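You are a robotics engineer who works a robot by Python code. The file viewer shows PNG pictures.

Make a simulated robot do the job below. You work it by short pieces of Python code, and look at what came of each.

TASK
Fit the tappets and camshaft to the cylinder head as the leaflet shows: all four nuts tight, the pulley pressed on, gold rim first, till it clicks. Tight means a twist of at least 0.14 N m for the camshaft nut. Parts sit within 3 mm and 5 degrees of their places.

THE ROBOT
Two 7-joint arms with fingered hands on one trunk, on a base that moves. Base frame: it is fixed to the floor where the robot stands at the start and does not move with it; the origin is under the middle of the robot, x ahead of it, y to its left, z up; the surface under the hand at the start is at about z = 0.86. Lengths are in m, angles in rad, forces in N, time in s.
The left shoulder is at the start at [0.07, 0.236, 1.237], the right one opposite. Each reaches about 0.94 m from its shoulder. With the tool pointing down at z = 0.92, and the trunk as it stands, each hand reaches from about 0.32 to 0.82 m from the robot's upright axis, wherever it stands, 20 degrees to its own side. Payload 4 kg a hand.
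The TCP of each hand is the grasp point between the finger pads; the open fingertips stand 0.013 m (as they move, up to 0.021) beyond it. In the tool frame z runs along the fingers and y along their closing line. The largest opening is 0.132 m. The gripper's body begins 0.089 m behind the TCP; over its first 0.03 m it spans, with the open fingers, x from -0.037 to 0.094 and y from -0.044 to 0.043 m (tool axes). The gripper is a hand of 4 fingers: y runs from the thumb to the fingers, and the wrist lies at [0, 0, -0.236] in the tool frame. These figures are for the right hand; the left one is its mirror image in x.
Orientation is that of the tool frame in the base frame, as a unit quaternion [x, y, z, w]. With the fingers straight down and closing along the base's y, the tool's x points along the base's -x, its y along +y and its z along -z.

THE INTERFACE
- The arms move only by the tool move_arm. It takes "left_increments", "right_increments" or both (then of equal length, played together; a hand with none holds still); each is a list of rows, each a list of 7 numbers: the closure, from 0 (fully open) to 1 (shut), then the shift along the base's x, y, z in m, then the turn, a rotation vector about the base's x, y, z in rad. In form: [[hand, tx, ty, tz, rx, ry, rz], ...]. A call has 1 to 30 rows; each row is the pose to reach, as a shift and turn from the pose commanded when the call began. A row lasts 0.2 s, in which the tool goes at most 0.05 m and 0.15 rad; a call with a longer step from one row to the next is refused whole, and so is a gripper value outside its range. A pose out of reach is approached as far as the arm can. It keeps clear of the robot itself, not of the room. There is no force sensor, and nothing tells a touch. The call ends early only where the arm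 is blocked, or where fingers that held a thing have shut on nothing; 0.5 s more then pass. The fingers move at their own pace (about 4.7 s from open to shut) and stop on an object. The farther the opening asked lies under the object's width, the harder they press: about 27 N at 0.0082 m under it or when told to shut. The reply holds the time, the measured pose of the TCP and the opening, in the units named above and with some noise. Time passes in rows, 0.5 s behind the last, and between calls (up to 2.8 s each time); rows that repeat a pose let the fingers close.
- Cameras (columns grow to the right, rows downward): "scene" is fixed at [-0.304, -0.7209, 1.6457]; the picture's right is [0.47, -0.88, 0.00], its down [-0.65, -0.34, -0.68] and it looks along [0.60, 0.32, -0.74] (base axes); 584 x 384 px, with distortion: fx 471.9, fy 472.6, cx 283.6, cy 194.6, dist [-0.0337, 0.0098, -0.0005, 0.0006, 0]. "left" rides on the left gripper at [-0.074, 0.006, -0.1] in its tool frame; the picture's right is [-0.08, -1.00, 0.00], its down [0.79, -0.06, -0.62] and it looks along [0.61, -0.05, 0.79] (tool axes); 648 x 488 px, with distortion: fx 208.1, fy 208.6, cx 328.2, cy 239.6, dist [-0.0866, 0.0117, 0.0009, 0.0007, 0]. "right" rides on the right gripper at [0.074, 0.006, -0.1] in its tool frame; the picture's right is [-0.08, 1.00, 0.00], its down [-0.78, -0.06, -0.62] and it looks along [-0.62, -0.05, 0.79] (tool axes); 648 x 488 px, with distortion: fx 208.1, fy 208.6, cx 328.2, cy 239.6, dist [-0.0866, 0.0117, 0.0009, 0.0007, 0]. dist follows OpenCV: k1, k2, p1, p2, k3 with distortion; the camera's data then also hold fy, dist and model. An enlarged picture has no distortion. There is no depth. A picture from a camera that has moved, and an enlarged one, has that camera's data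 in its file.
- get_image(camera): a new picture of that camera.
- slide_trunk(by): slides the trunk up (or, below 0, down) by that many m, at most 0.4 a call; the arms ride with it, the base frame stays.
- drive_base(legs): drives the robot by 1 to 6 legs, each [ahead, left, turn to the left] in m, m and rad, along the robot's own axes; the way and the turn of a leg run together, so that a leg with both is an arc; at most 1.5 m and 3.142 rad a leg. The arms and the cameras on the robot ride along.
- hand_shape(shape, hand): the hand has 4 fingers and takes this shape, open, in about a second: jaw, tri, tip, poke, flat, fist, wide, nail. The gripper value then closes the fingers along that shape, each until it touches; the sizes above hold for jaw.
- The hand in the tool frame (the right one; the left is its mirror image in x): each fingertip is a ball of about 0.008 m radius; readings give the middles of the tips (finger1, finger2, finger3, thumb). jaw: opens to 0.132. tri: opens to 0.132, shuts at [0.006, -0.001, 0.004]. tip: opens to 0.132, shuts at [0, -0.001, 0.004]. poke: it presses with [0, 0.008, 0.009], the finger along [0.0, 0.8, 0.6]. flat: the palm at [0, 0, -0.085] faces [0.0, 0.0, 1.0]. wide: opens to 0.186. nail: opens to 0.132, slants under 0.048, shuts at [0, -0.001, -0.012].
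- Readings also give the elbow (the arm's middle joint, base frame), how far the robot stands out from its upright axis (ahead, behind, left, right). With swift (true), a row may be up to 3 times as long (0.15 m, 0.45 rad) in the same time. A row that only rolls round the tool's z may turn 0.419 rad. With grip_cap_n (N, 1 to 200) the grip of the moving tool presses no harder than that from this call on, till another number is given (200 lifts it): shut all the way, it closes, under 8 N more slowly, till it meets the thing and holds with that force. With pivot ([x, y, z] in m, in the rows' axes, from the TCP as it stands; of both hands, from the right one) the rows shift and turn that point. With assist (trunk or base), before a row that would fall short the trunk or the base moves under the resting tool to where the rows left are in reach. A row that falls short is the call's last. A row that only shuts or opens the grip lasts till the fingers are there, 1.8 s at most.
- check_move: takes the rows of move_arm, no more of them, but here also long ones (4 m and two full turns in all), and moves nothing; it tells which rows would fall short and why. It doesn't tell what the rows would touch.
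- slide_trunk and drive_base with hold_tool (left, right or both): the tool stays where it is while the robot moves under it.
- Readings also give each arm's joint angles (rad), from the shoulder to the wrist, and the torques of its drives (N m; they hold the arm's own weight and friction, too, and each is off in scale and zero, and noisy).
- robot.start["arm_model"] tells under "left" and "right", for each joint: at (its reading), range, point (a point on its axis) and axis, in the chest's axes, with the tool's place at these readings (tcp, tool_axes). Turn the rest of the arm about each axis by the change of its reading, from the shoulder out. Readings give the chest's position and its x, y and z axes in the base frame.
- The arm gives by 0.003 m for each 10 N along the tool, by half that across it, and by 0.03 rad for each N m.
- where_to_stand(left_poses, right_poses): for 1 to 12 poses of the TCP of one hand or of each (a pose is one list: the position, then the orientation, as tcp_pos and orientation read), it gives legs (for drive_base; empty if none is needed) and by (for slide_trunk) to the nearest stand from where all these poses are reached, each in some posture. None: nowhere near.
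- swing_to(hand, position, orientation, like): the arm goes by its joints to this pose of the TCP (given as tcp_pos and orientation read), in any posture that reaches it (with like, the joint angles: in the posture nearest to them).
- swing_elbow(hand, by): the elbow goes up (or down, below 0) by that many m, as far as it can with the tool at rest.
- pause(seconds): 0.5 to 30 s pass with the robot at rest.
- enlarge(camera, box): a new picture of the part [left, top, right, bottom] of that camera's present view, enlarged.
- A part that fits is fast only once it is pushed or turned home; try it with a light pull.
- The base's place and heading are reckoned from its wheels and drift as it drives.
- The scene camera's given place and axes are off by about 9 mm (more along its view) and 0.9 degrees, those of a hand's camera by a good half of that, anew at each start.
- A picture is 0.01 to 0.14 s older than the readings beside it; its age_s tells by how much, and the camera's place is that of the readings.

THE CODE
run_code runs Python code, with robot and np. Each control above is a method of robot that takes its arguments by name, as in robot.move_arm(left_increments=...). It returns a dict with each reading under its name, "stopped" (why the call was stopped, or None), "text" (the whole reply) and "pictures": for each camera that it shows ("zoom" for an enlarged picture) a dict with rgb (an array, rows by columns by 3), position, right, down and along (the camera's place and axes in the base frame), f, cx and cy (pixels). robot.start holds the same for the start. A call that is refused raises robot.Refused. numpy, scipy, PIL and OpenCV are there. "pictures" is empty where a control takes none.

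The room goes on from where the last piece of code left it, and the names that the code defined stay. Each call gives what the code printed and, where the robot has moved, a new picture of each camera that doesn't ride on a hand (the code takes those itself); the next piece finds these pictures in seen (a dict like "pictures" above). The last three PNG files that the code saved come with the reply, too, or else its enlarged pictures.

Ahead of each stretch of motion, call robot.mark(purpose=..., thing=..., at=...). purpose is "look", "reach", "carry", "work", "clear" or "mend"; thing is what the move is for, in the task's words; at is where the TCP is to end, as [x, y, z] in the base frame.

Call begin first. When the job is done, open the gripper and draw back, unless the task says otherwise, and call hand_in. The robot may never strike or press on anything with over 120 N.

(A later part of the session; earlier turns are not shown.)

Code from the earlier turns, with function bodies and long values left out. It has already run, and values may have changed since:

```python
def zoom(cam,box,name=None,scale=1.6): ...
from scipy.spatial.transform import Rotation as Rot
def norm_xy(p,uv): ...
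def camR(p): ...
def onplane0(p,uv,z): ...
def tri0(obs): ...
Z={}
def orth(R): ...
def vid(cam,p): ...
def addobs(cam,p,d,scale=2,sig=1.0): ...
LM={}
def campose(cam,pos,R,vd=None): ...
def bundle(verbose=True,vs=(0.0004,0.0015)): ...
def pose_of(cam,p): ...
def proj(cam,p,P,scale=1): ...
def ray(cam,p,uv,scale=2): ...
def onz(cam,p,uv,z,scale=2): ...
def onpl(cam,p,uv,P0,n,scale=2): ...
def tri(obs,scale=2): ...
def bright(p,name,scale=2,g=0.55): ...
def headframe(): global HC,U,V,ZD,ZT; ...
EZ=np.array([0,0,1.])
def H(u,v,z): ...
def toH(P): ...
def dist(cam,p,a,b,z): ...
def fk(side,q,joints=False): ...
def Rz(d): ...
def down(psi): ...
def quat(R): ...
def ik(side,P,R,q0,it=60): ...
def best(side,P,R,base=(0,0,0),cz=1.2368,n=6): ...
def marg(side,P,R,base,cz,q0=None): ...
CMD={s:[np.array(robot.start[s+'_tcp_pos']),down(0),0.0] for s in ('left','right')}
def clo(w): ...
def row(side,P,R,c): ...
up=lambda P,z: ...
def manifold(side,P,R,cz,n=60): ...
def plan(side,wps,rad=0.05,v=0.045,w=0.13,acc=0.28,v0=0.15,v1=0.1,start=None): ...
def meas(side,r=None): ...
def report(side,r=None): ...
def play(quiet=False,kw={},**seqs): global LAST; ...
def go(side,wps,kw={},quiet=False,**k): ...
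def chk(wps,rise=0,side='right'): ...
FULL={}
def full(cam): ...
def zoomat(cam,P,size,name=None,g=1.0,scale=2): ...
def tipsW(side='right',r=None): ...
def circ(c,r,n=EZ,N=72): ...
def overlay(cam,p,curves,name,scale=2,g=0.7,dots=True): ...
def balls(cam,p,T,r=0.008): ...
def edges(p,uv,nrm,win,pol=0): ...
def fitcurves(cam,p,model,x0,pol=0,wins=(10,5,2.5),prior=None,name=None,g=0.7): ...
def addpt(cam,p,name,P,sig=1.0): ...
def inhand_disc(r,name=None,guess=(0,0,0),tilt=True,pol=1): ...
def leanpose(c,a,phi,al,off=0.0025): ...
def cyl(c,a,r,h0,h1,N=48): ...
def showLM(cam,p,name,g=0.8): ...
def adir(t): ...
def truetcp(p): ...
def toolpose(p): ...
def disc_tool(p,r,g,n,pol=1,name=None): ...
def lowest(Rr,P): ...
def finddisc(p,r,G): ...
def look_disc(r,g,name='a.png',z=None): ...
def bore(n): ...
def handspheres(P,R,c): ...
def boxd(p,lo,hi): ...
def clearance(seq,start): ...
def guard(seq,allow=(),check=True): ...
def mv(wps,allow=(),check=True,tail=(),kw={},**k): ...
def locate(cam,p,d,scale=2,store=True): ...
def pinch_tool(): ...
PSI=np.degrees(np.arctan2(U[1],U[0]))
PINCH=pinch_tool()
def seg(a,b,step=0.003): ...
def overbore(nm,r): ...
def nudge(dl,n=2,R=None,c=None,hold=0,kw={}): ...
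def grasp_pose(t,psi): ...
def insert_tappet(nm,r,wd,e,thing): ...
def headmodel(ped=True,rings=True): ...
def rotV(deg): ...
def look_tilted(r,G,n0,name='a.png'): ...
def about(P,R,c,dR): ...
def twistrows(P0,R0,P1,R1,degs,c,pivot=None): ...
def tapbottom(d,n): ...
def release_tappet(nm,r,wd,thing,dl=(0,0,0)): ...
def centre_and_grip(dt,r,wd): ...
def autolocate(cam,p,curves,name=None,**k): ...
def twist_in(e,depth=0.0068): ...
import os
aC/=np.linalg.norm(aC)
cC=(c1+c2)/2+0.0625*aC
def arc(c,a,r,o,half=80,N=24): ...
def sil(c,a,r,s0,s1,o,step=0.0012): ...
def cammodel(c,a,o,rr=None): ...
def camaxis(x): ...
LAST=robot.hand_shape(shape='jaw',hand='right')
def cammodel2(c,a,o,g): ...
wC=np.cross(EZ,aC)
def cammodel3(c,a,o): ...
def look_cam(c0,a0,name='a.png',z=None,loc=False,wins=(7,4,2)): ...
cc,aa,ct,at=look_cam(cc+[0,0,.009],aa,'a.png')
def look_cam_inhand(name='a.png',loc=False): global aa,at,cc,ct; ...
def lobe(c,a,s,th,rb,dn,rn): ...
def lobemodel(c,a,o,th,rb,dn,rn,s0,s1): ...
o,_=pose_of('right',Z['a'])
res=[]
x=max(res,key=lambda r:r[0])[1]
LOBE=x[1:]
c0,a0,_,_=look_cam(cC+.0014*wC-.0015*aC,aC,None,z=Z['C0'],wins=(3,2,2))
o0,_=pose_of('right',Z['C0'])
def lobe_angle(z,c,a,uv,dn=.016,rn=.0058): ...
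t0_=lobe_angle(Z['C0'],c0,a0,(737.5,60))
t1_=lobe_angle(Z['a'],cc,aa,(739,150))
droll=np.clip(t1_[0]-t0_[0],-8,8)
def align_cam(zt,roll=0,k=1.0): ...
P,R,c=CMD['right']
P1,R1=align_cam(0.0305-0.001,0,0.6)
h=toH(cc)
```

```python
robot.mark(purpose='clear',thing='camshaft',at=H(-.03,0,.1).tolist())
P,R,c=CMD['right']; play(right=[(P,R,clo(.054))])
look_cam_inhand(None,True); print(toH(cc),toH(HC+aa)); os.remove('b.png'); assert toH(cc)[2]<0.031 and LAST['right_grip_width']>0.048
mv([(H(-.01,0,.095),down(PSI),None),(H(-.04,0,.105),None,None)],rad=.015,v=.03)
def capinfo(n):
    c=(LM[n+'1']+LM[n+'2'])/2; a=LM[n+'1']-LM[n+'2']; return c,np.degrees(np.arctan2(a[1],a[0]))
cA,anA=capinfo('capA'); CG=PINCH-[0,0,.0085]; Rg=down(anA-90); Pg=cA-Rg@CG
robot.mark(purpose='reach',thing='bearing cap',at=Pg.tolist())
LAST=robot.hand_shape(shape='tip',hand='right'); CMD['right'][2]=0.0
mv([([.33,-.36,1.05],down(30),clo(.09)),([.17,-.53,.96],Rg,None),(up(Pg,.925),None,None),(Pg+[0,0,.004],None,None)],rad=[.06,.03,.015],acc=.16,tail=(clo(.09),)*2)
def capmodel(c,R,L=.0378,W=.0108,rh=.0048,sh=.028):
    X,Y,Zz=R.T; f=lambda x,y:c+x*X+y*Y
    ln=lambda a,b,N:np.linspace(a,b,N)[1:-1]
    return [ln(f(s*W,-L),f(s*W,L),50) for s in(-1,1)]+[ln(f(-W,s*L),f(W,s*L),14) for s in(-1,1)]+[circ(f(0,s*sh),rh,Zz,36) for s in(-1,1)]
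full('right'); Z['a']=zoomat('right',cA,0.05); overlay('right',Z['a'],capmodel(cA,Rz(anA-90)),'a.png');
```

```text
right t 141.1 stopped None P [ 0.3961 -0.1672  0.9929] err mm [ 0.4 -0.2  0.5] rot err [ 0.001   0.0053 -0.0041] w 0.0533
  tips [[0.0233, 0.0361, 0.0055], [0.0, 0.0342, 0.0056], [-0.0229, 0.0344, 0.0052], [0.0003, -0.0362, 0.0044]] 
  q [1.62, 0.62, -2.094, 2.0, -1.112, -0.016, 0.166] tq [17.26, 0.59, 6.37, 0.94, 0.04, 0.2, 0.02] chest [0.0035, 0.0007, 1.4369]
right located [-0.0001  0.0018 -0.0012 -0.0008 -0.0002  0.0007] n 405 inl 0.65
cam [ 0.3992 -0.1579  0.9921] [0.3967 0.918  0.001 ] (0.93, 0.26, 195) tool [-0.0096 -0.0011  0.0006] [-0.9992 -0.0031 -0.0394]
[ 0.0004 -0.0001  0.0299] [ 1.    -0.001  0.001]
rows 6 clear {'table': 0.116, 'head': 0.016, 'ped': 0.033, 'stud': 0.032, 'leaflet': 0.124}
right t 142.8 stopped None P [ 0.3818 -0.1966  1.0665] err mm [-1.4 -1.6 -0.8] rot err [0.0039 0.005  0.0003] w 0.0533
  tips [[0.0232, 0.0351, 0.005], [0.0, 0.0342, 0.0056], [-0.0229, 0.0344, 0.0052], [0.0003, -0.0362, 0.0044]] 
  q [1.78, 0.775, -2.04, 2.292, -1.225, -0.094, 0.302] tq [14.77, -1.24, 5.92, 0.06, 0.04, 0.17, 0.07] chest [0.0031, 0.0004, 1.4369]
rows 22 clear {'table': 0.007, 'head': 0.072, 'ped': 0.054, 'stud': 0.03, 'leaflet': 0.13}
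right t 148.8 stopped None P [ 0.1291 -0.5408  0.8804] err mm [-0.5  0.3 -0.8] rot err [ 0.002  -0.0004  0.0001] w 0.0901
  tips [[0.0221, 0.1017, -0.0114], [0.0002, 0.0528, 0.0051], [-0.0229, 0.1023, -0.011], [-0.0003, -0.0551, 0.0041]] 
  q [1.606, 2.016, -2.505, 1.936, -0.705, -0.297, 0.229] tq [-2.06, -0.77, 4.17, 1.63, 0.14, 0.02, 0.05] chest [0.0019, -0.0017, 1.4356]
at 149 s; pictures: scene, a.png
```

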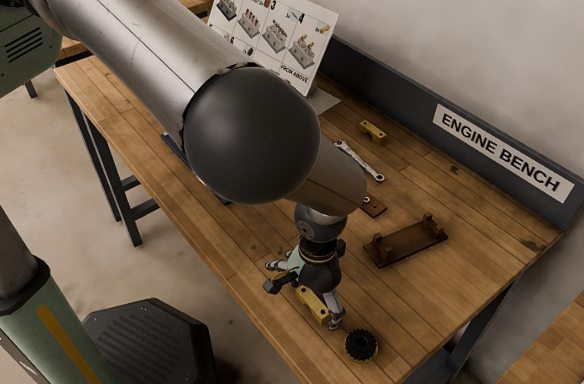

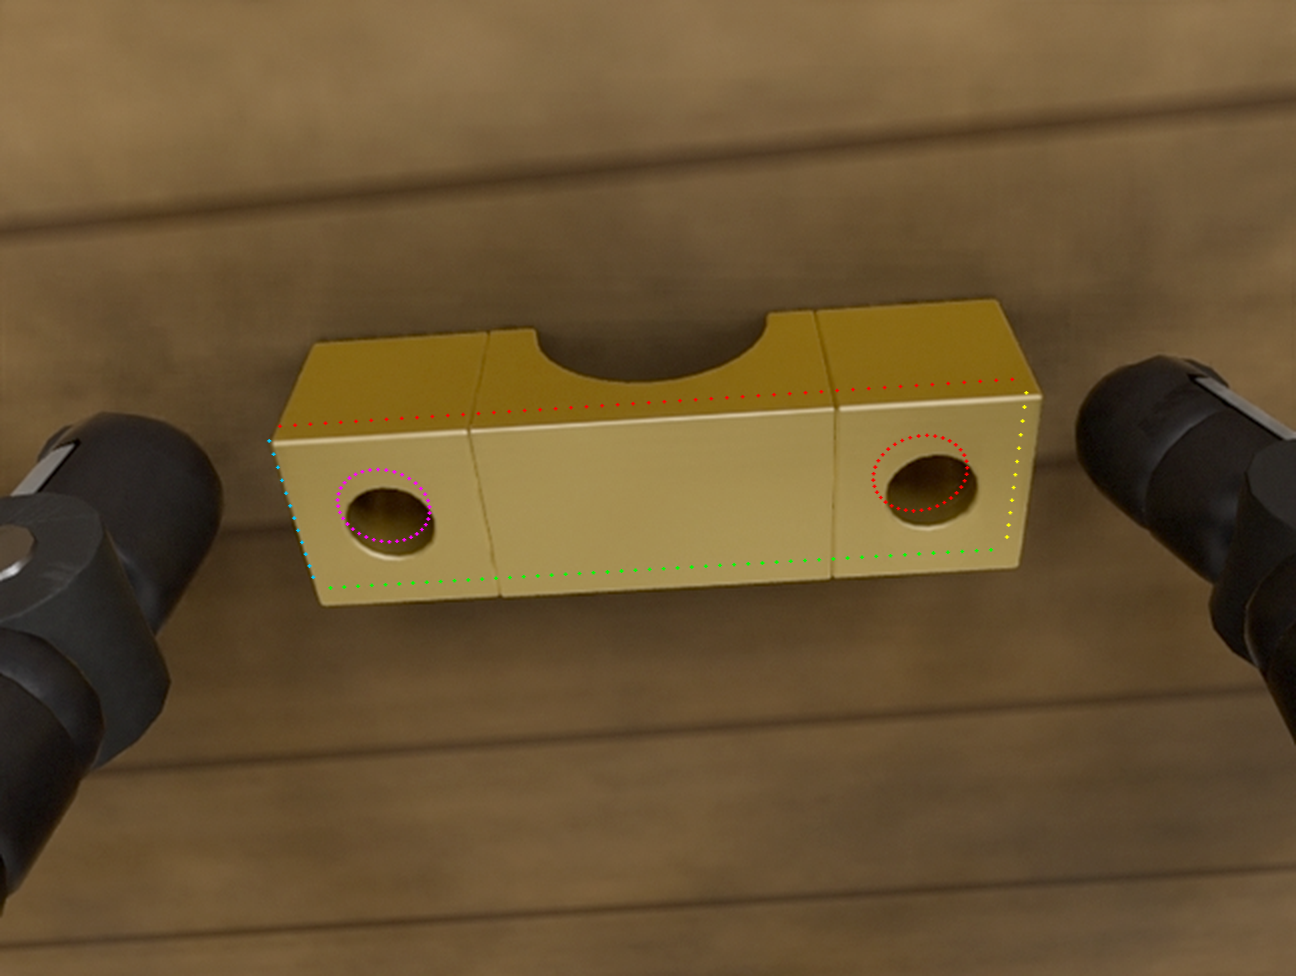

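```python
full('right'); bright(FULL['right'],'f.png',2,0.7)
Z['a']=zoomat('right',cA,0.055,'a0.png',g=0.7)
def capfit(z,c0,an0,name,free_z=True):
    mod=lambda x: capmodel(c0+x[:3],Rz(an0-90+np.degrees(x[3])))
    return fitcurves('right',z,mod,[0,0,0,0],0,(14,7,3),prior=[.01,.01,.01 if free_z else 1e-5,.2],name=name)
Pm,Rm=meas('right'); x0=-0.002*Rm[:,0]+0.0007*Rm[:,1]
x,q=capfit(Z['a'],cA+x0,anA,'a.png'); print(x,q)
Pt,Rt=toolpose(Z['a']); cfit=cA+x0+x[:3]
print('cap in tool',Rt.T@(cfit-Pt), 'tool',Pt,Pm, 'yaw',anA+np.degrees(x[3]))
report('right')
```

```text
[-0.0014  0.0009  0.0023 -0.0017] (0.62, 0.6, 192)
cap in tool [-0.0016  0.0013 -0.0014] tool [ 0.1284 -0.5421  0.8822] [ 0.1291 -0.5408  0.8804] yaw 64.7094125459143
right t 148.8 stopped None P [ 0.1291 -0.5408  0.8804] err mm [-0.5  0.3 -0.8] rot err [ 0.002  -0.0004  0.0001] w 0.0901
  tips [[0.0221, 0.1017, -0.0114], [0.0002, 0.0528, 0.0051], [-0.0229, 0.1023, -0.011], [-0.0003, -0.0551, 0.0041]] 
  q [1.606, 2.016, -2.505, 1.936, -0.705, -0.297, 0.229] tq [-2.06, -0.77, 4.17, 1.63, 0.14, 0.02, 0.05] chest [0.0019, -0.0017, 1.4356]
at 149 s; pictures: f.png, a0.png, a.png
```

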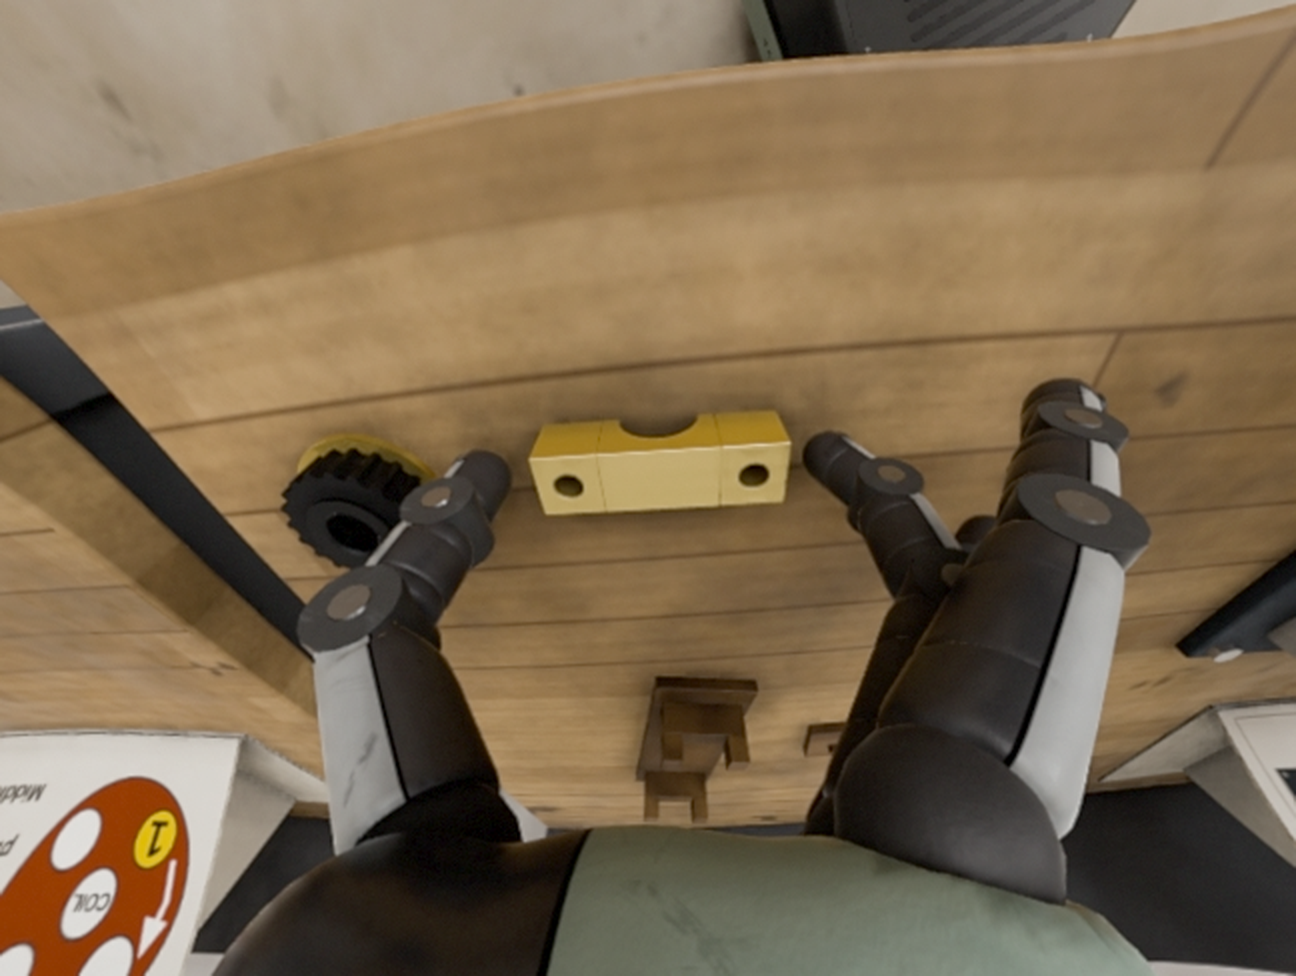

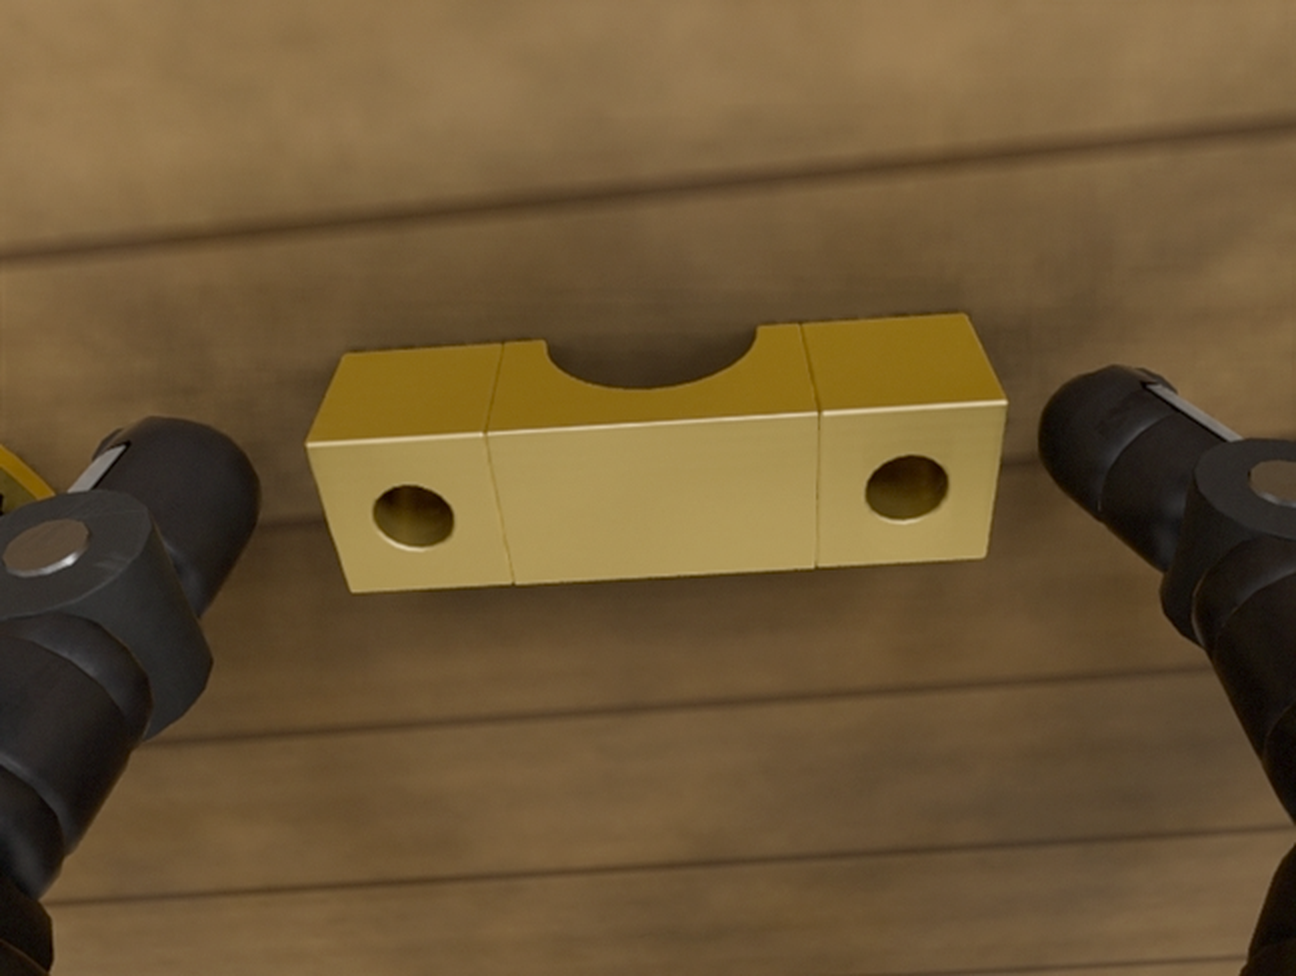

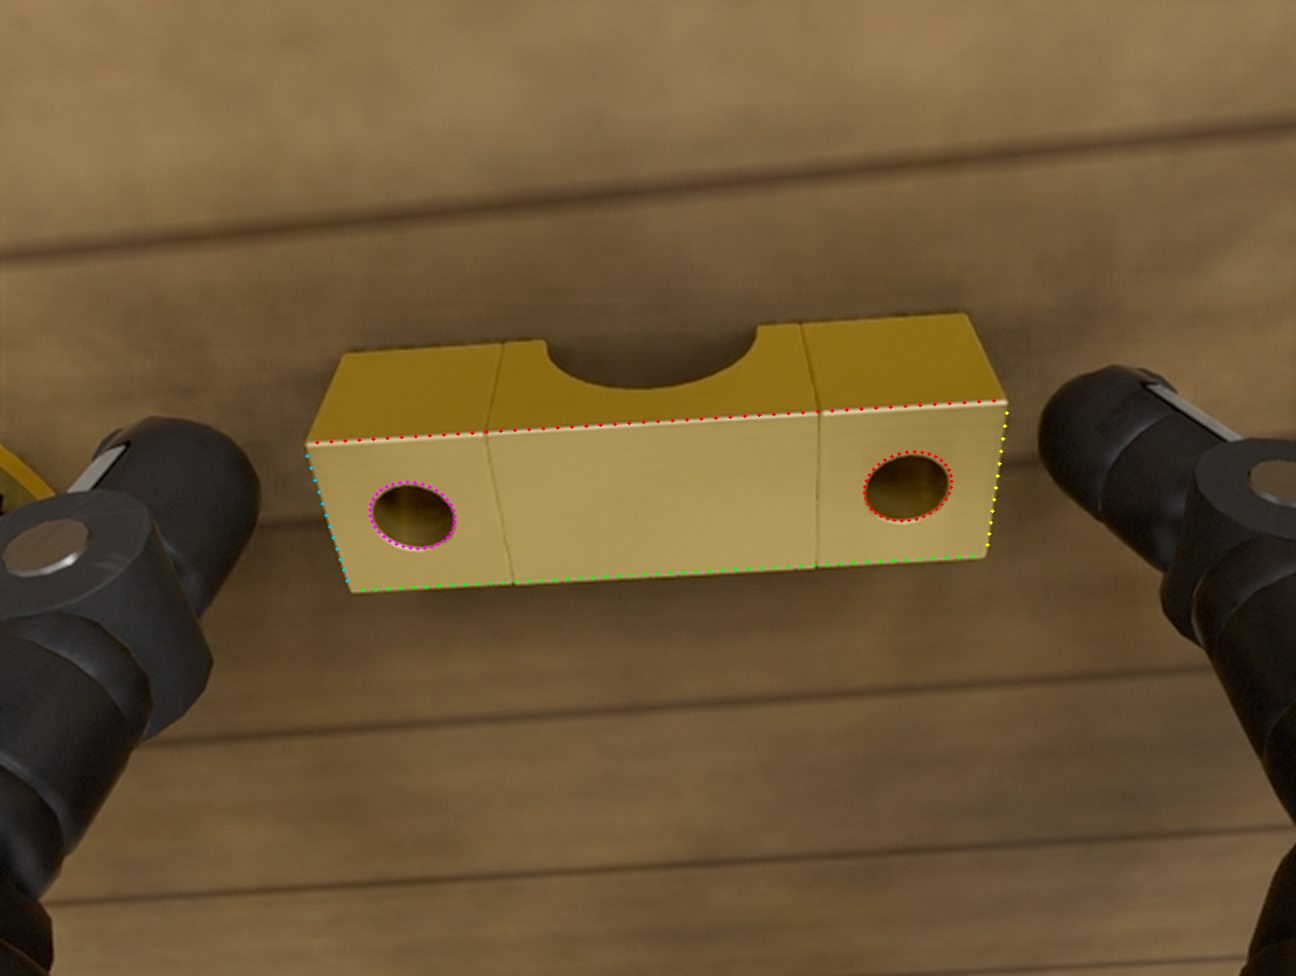

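```python
ct=Rt.T@(cfit-Pt); d=CMD['right'][1]@((ct+[-0.0003,0,0.0003]-CG)*[0.9,0.9,1.0]); print(d)
robot.mark(purpose='reach',thing='first bearing cap',at=(CMD['right'][0]+d).tolist())
P0,R0_,c0=CMD['right']; Pg=P0+d
s=[(P0+d*0.5,R0_,clo(0.087)),(Pg,R0_,clo(0.083)),(Pg,R0_,clo(0.069)),(Pg,R0_,clo(0.069)),(Pg,R0_,clo(0.069)),(Pg,R0_,clo(0.069))]
r=play(right=s)
full('right'); Z['a']=zoomat('right',cA,0.055)
Pt,Rt=toolpose(Z['a']); c0=Pt+Rt@CG
x,q=capfit(Z['a'],c0,anA,'a.png'); print(x,q); print('cap in tool',Rt.T@(c0+x[:3]-Pt), 'yaw',anA+np.degrees(x[3]))
```

```text
[ 0.002   0.0013 -0.003 ]
right t 151.5 stopped None P [ 0.1321 -0.5409  0.8775] err mm [ 0.4 -1.1 -0.7] rot err [ 0.002  -0.0004  0.0001] w 0.0712
  tips [[0.0228, 0.0855, 0.0011], [0.0004, 0.0418, 0.005], [-0.0224, 0.088, -0.001], [-0.0004, -0.0462, 0.0037]] 
  q [1.623, 2.014, -2.517, 1.932, -0.71, -0.3, 0.23] tq [-2.61, -0.42, 4.31, 1.66, 0.11, 0.09, 0.01] chest [0.0036, -0.0022, 1.4339]
[-0.001  -0.0001  0.0008 -0.0023] (0.63, 0.73, 191)
cap in tool [ 0.0003 -0.0015 -0.0049] yaw 64.67990133042224
at 151 s; pictures: scene, a.png
```

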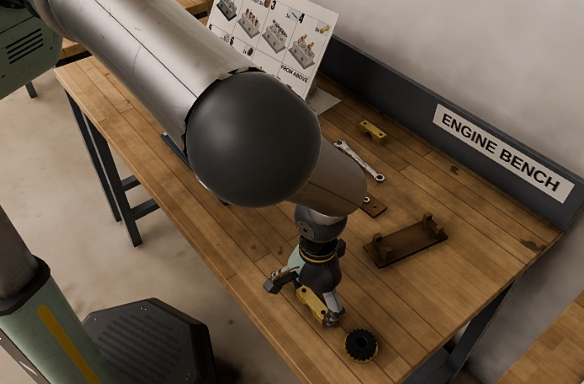

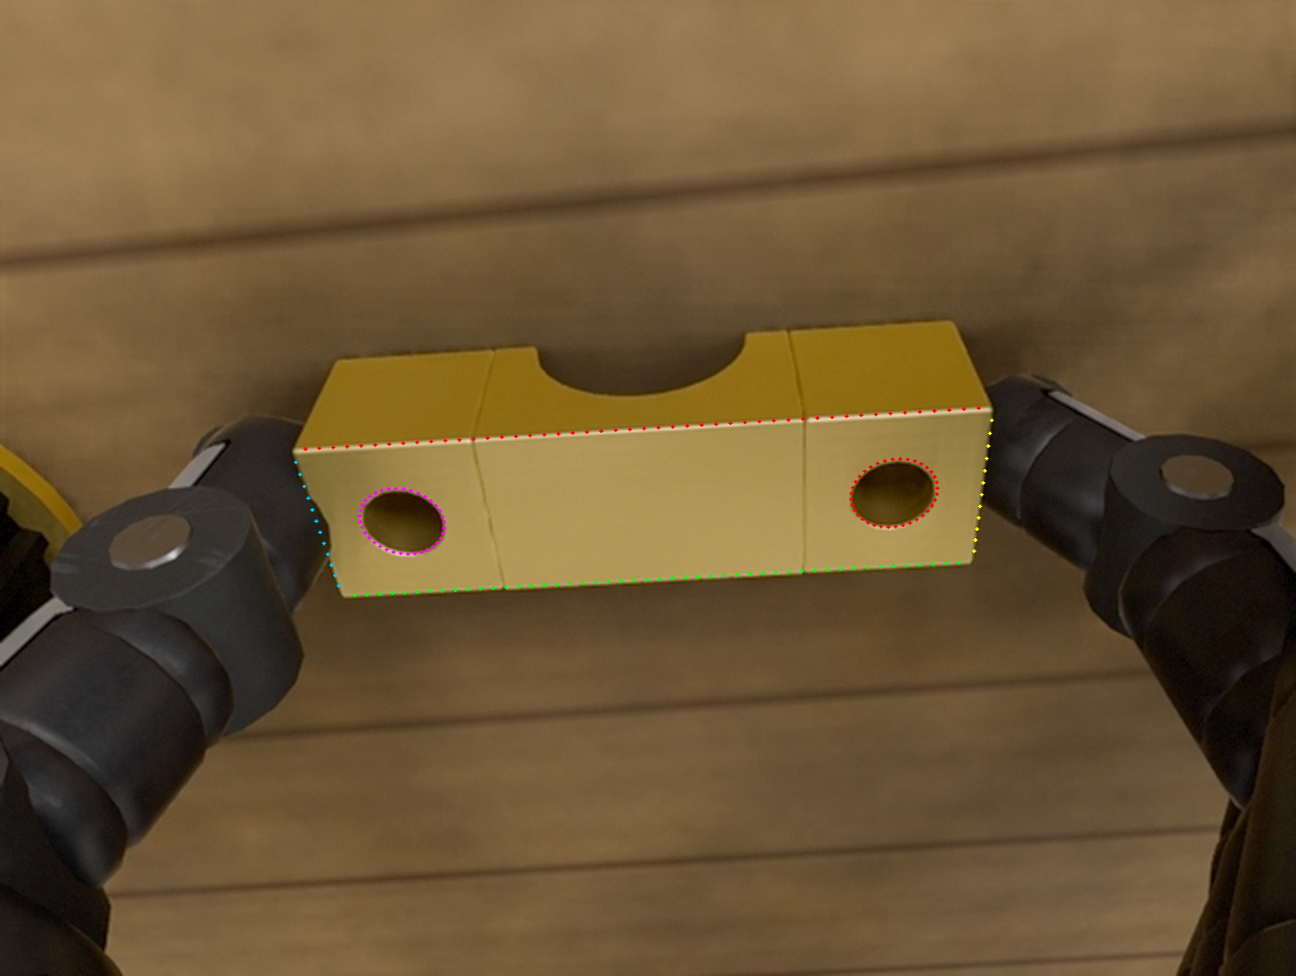

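```python
RH=down(PSI)
def cap_tcp(u,ztop,cg=CG): return H(u,0,ztop)-RH@cg
print(H(0,0,0),ZD)
tgt=cap_tcp(-0.0625,0.0975,np.array([0.0003,-0.0015,-0.0047]))
robot.mark(purpose='carry',thing='first bearing cap',at=cap_tcp(-0.0625,0.0505).tolist())
Pn=CMD['right'][0]
r=mv([(Pn+[0,0,0.05],None,None),((0.27,-0.42,1.04),down(20),None),(tgt+[0,0,0.022]-0.03*U,down(PSI-4),None),(tgt,RH,None)],tail=(clo(0.069),),rad=[0.04,0.08,0.02],allow=('stud',))
full('right'); bright(FULL['right'],'f.png',2,0.7)
Z['h']=zoom('right',[170,0,490,330]); print(autolocate('right',Z['h'],headmodel(),'h.png'))
full('left'); Z['l']=zoomat('left',H(-0.0625,0,0.06),0.06,'l.png',g=0.7)
```

```text
[ 0.3991 -0.1583  0.9623] 0.9622548726163092
rows 19 clear {'table': 0.007, 'head': 0.08, 'ped': 0.049, 'stud': 0.016, 'leaflet': 0.154}
right t 156.6 stopped None P [ 0.3721 -0.2166  1.0549] err mm [-0.9 -1.8 -0.2] rot err [0.0006 0.0028 0.0003] w 0.0712
  tips [[0.0234, 0.0867, 0.0007], [0.0, 0.0426, 0.0054], [-0.0233, 0.0794, 0.0044], [0.0005, -0.0462, 0.0036]] 
  q [1.707, 0.859, -1.995, 2.309, -1.271, -0.147, 0.248] tq [15.23, -0.17, 6.22, 0.53, 0.05, 0.16, -0.01] chest [0.0046, -0.0006, 1.4352]
right located [-0.0002  0.0014 -0.0008  0.     -0.0011  0.0015] n 431 inl 0.72
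[-0.0002  0.0014 -0.0008  0.     -0.0011  0.0015]
at 157 s; pictures: scene, f.png, h.png, l.png
```

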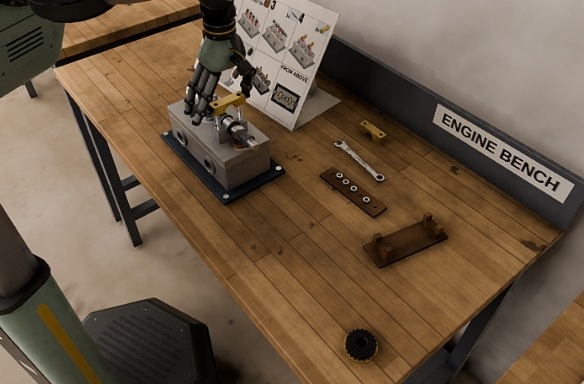

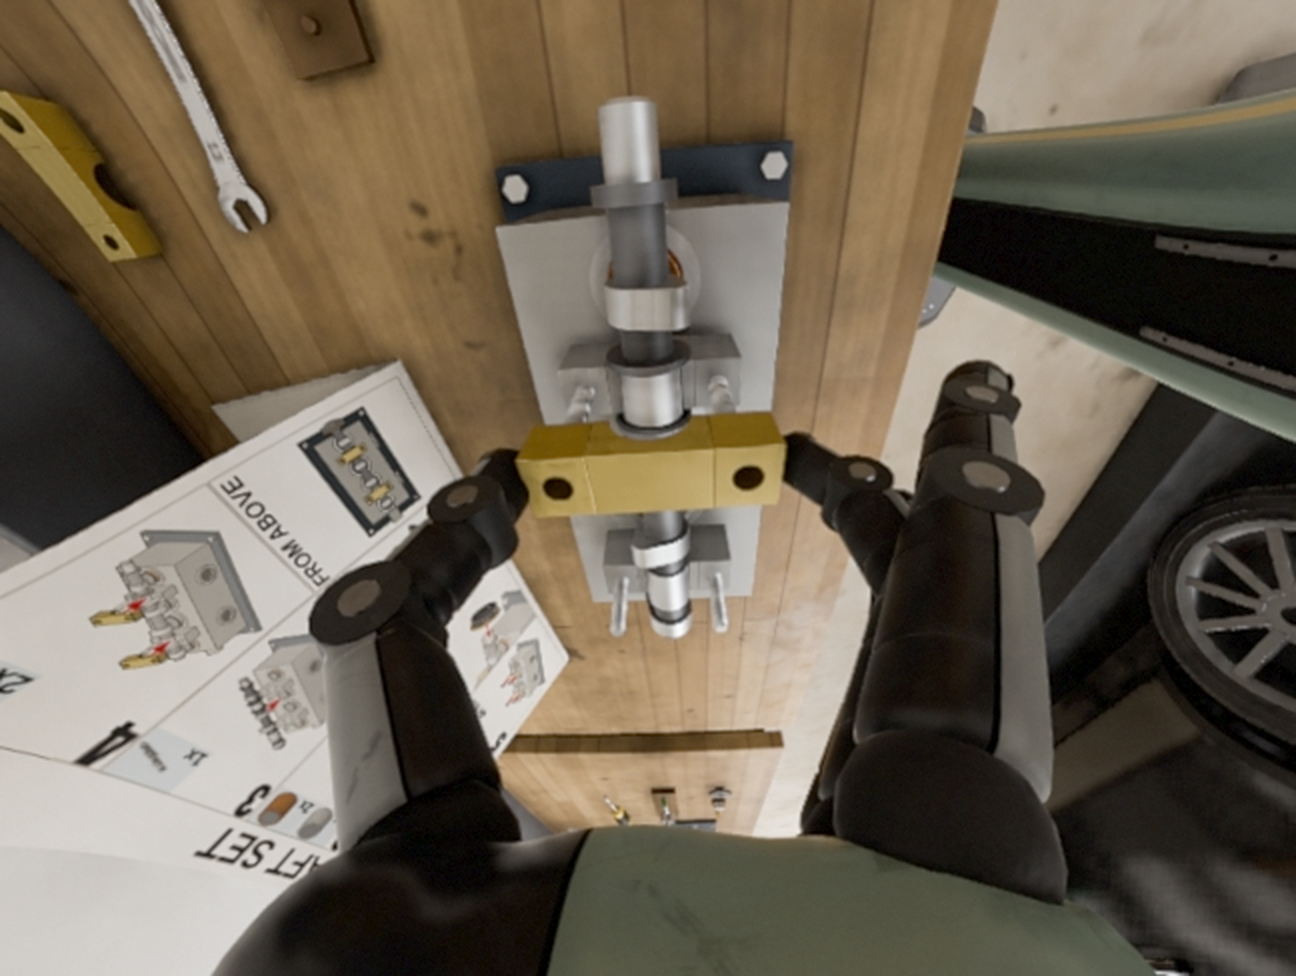

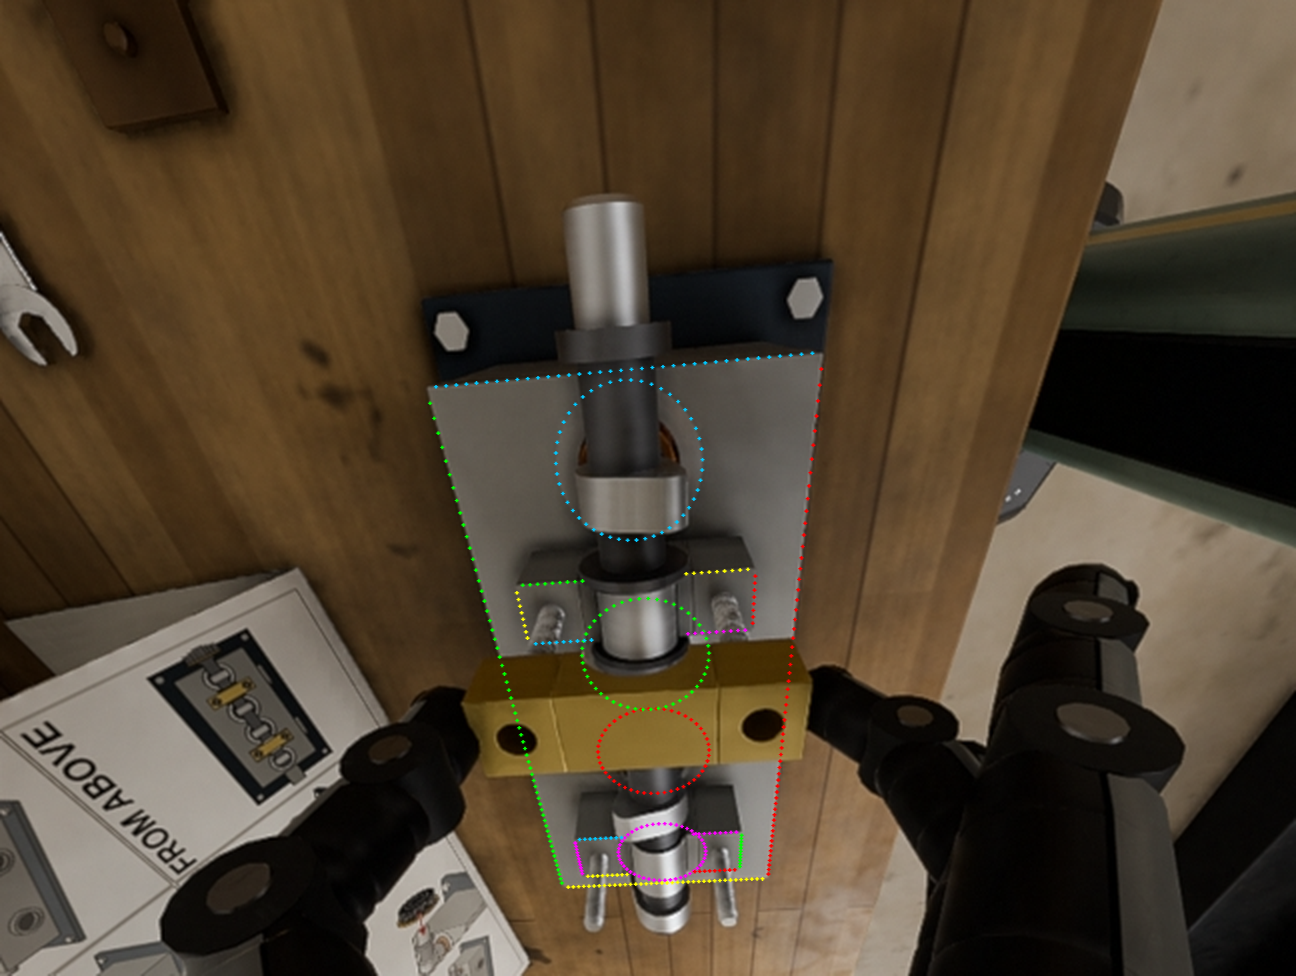

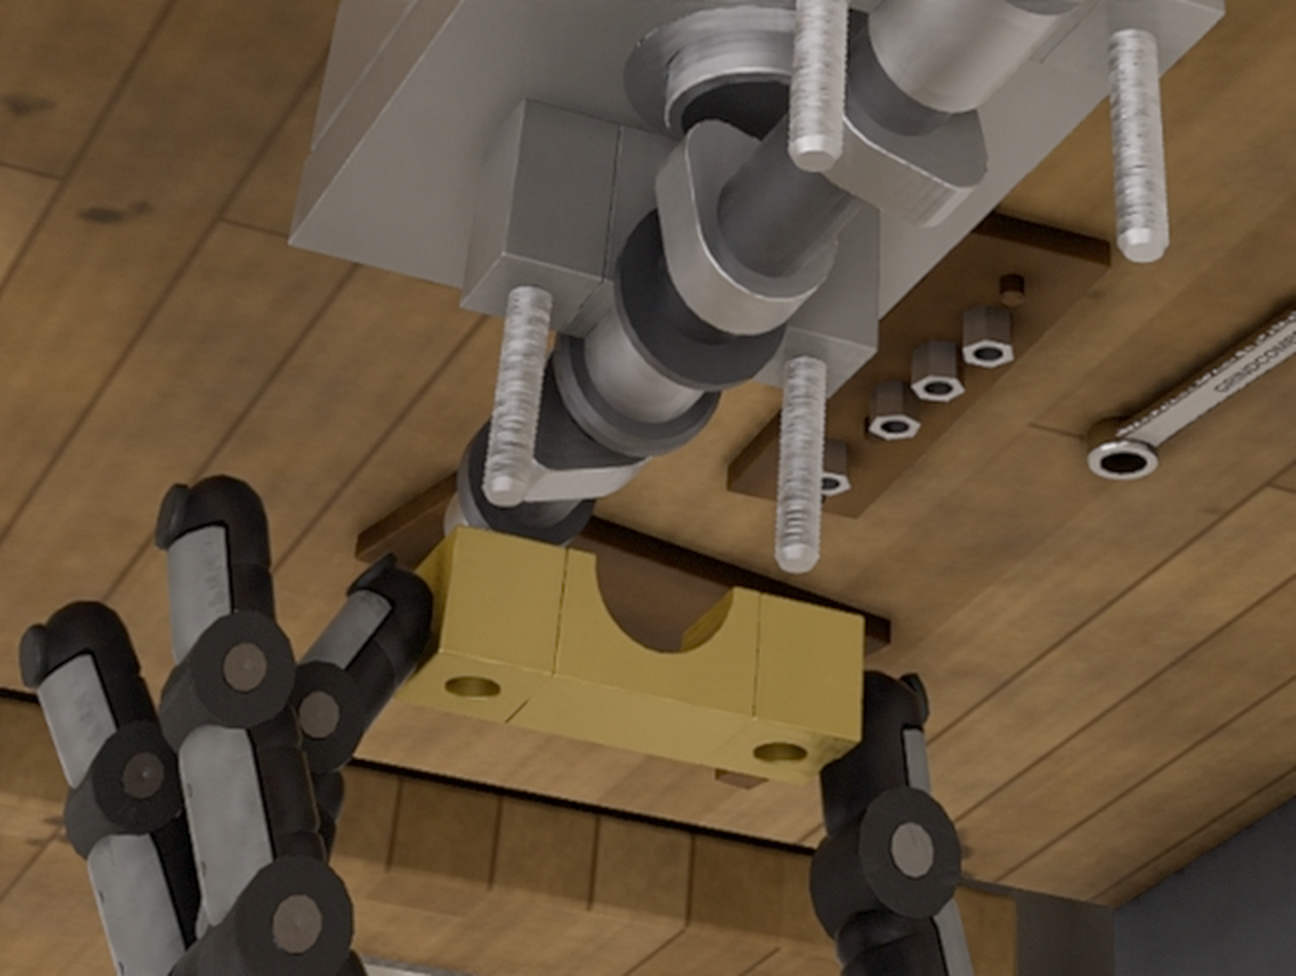

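```python
def capmodel6(c,R,side=1,L=.0378,W=.0108,Hc=.020,rh=.0046,sh=.028,top=True):
    # R: X across (side = sign of X facing the camera), Y long, Z up
    X,Y,Zz=R.T; f=lambda x,y,z=0:c+x*X+y*Y+z*Zz; ln=lambda a,b,N:np.linspace(a,b,N)[1:-1]
    cs=capmodel(c,R,L,W,rh,sh)
    cs+=[ln(f(side*W,s*L,-Hc),f(side*W,s*0.014,-Hc),18) for s in(-1,1)]+[ln(f(side*W,s*L,0),f(side*W,s*L,-Hc),10) for s in(-1,1)]
    return cs
RHD=np.c_[U,-V,EZ]; print(np.linalg.det(RHD))
def look_cap(u,ztop,name='a.png'):
    full('right'); z=zoomat('right',H(u,0,ztop-0.01),0.055); Z['a']=z
    Pt,Rt=toolpose(z); c0=Pt+Rt@np.array([0.0003,-0.0015,-0.0047])
    mod=lambda x: capmodel6(c0+x[:3],RHD@Rot.from_rotvec(x[3:]).as_matrix(),-1)
    x,q=fitcurves('right',z,mod,np.zeros(6),0,(12,6,3),prior=[.01,.01,.01,.1,.1,.1])
    c=c0+x[:3]; Rc=RHD@Rot.from_rotvec(x[3:]).as_matrix()
    overlay('right',z,mod(x)+[circ(H(u,s*.028,h),0.004,EZ,24) for s in(-1,1) for h in (0.0305,0.0675)],name)
    print('fit',q,'cap top (u,v,z) mm',np.round(1000*toH(c),1),'rot about U,-V,Z deg',np.round(np.degrees(x[3:]),2),'bottom',np.round(1000*toH(c-0.02*Rc[:,2]),1),'in tool',np.round(1000*Rt.T@(c-Pt),1))
    return c,Rc
c,Rc=look_cap(-0.0625,0.0975)
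for k in ['sFP','sBP','sFN','sBN']: print(k,np.round(1000*toH(LM[k]),1))
overlay('left',Z['l'],capmodel6(c,Rc,1)+[circ(H(uu,s*.028,h),0.004,EZ,24) for uu in(-.0625,.0625) for s in(-1,1) for h in (0.0305,0.0665)],'l.png')
```

```text
0.9999999999999999
fit (0.9, 0.29, 234) cap top (u,v,z) mm [-63.2  -1.6  97.5] rot about U,-V,Z deg [-0.42 -0.63 -0.21] bottom [-63.   -1.4  77.5] in tool [-0.2 -1.1 -4.4]
sFP [ 62.3 -28.1  67.5]
sBP [62.2 28.3 67.4]
sFN [-62.7 -28.   67.5]
sBN [-62.9  27.8  67.5]
at 157 s; pictures: a.png, l.png
```

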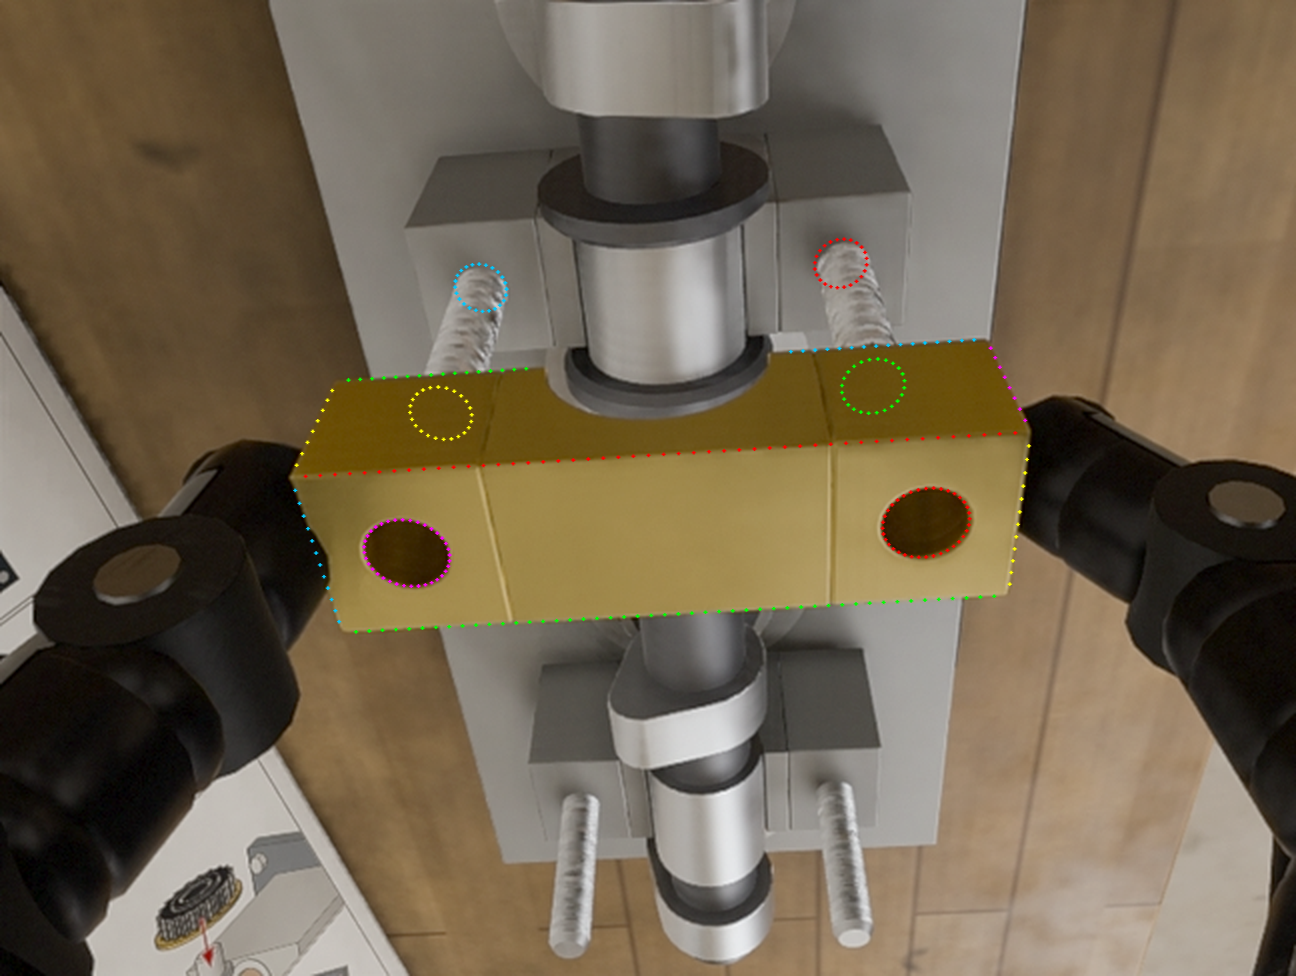

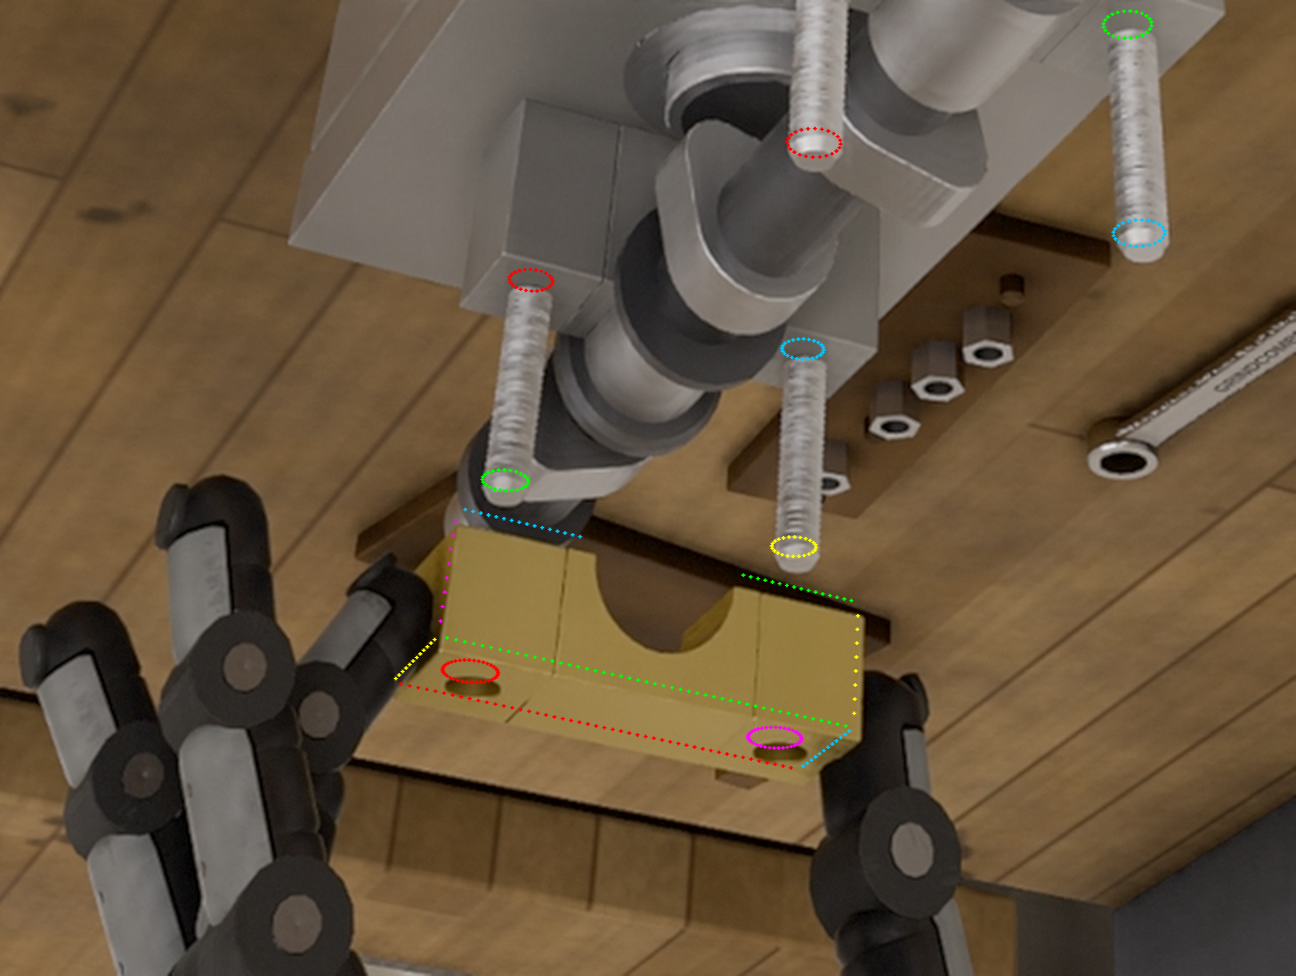

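```python
P0,R0_,c0=CMD['right']; cor=0.0004*U+0.0011*V
s=[(P0+cor*min(1,(i+1)/2)-EZ*dz,R0_,c0) for i,dz in enumerate([0.003,0.006,0.008,0.010,0.012,0.014,0.015,0.015])]
r=play(right=s)
full('right'); Z['h']=zoom('right',[170,0,490,330]); autolocate('right',Z['h'],headmodel(),'h.png')
c,Rc=look_cap(-0.0625,0.0825)
full('left'); Z['l']=zoomat('left',H(-0.0625,0,0.06),0.06,'l.png',g=0.7)
```

```text
right t 158.3 stopped None P [ 0.3741 -0.2154  1.0401] err mm [-0.1 -0.6  0. ] rot err [0.0006 0.0028 0.0003] w 0.0712
  tips [[0.0234, 0.0867, 0.0007], [0.0, 0.0426, 0.0054], [-0.0233, 0.0794, 0.0044], [0.0005, -0.0462, 0.0036]] 
  q [1.672, 0.85, -2.005, 2.281, -1.25, -0.182, 0.225] tq [14.54, -0.81, 5.99, 1.17, 0.12, -0.03, 0.04] chest [0.0047, -0.0005, 1.4352]
right located [-0.      0.0017  0.0005 -0.0006 -0.0013  0.0025] n 435 inl 0.73
fit (0.91, 0.27, 235) cap top (u,v,z) mm [-62.2   0.1  83. ] rot about U,-V,Z deg [-0.21 -0.51 -0.18] bottom [-62.    0.2  63. ] in tool [-0.2 -1.1 -4.4]
at 158 s; pictures: scene, h.png, a.png, l.png
```

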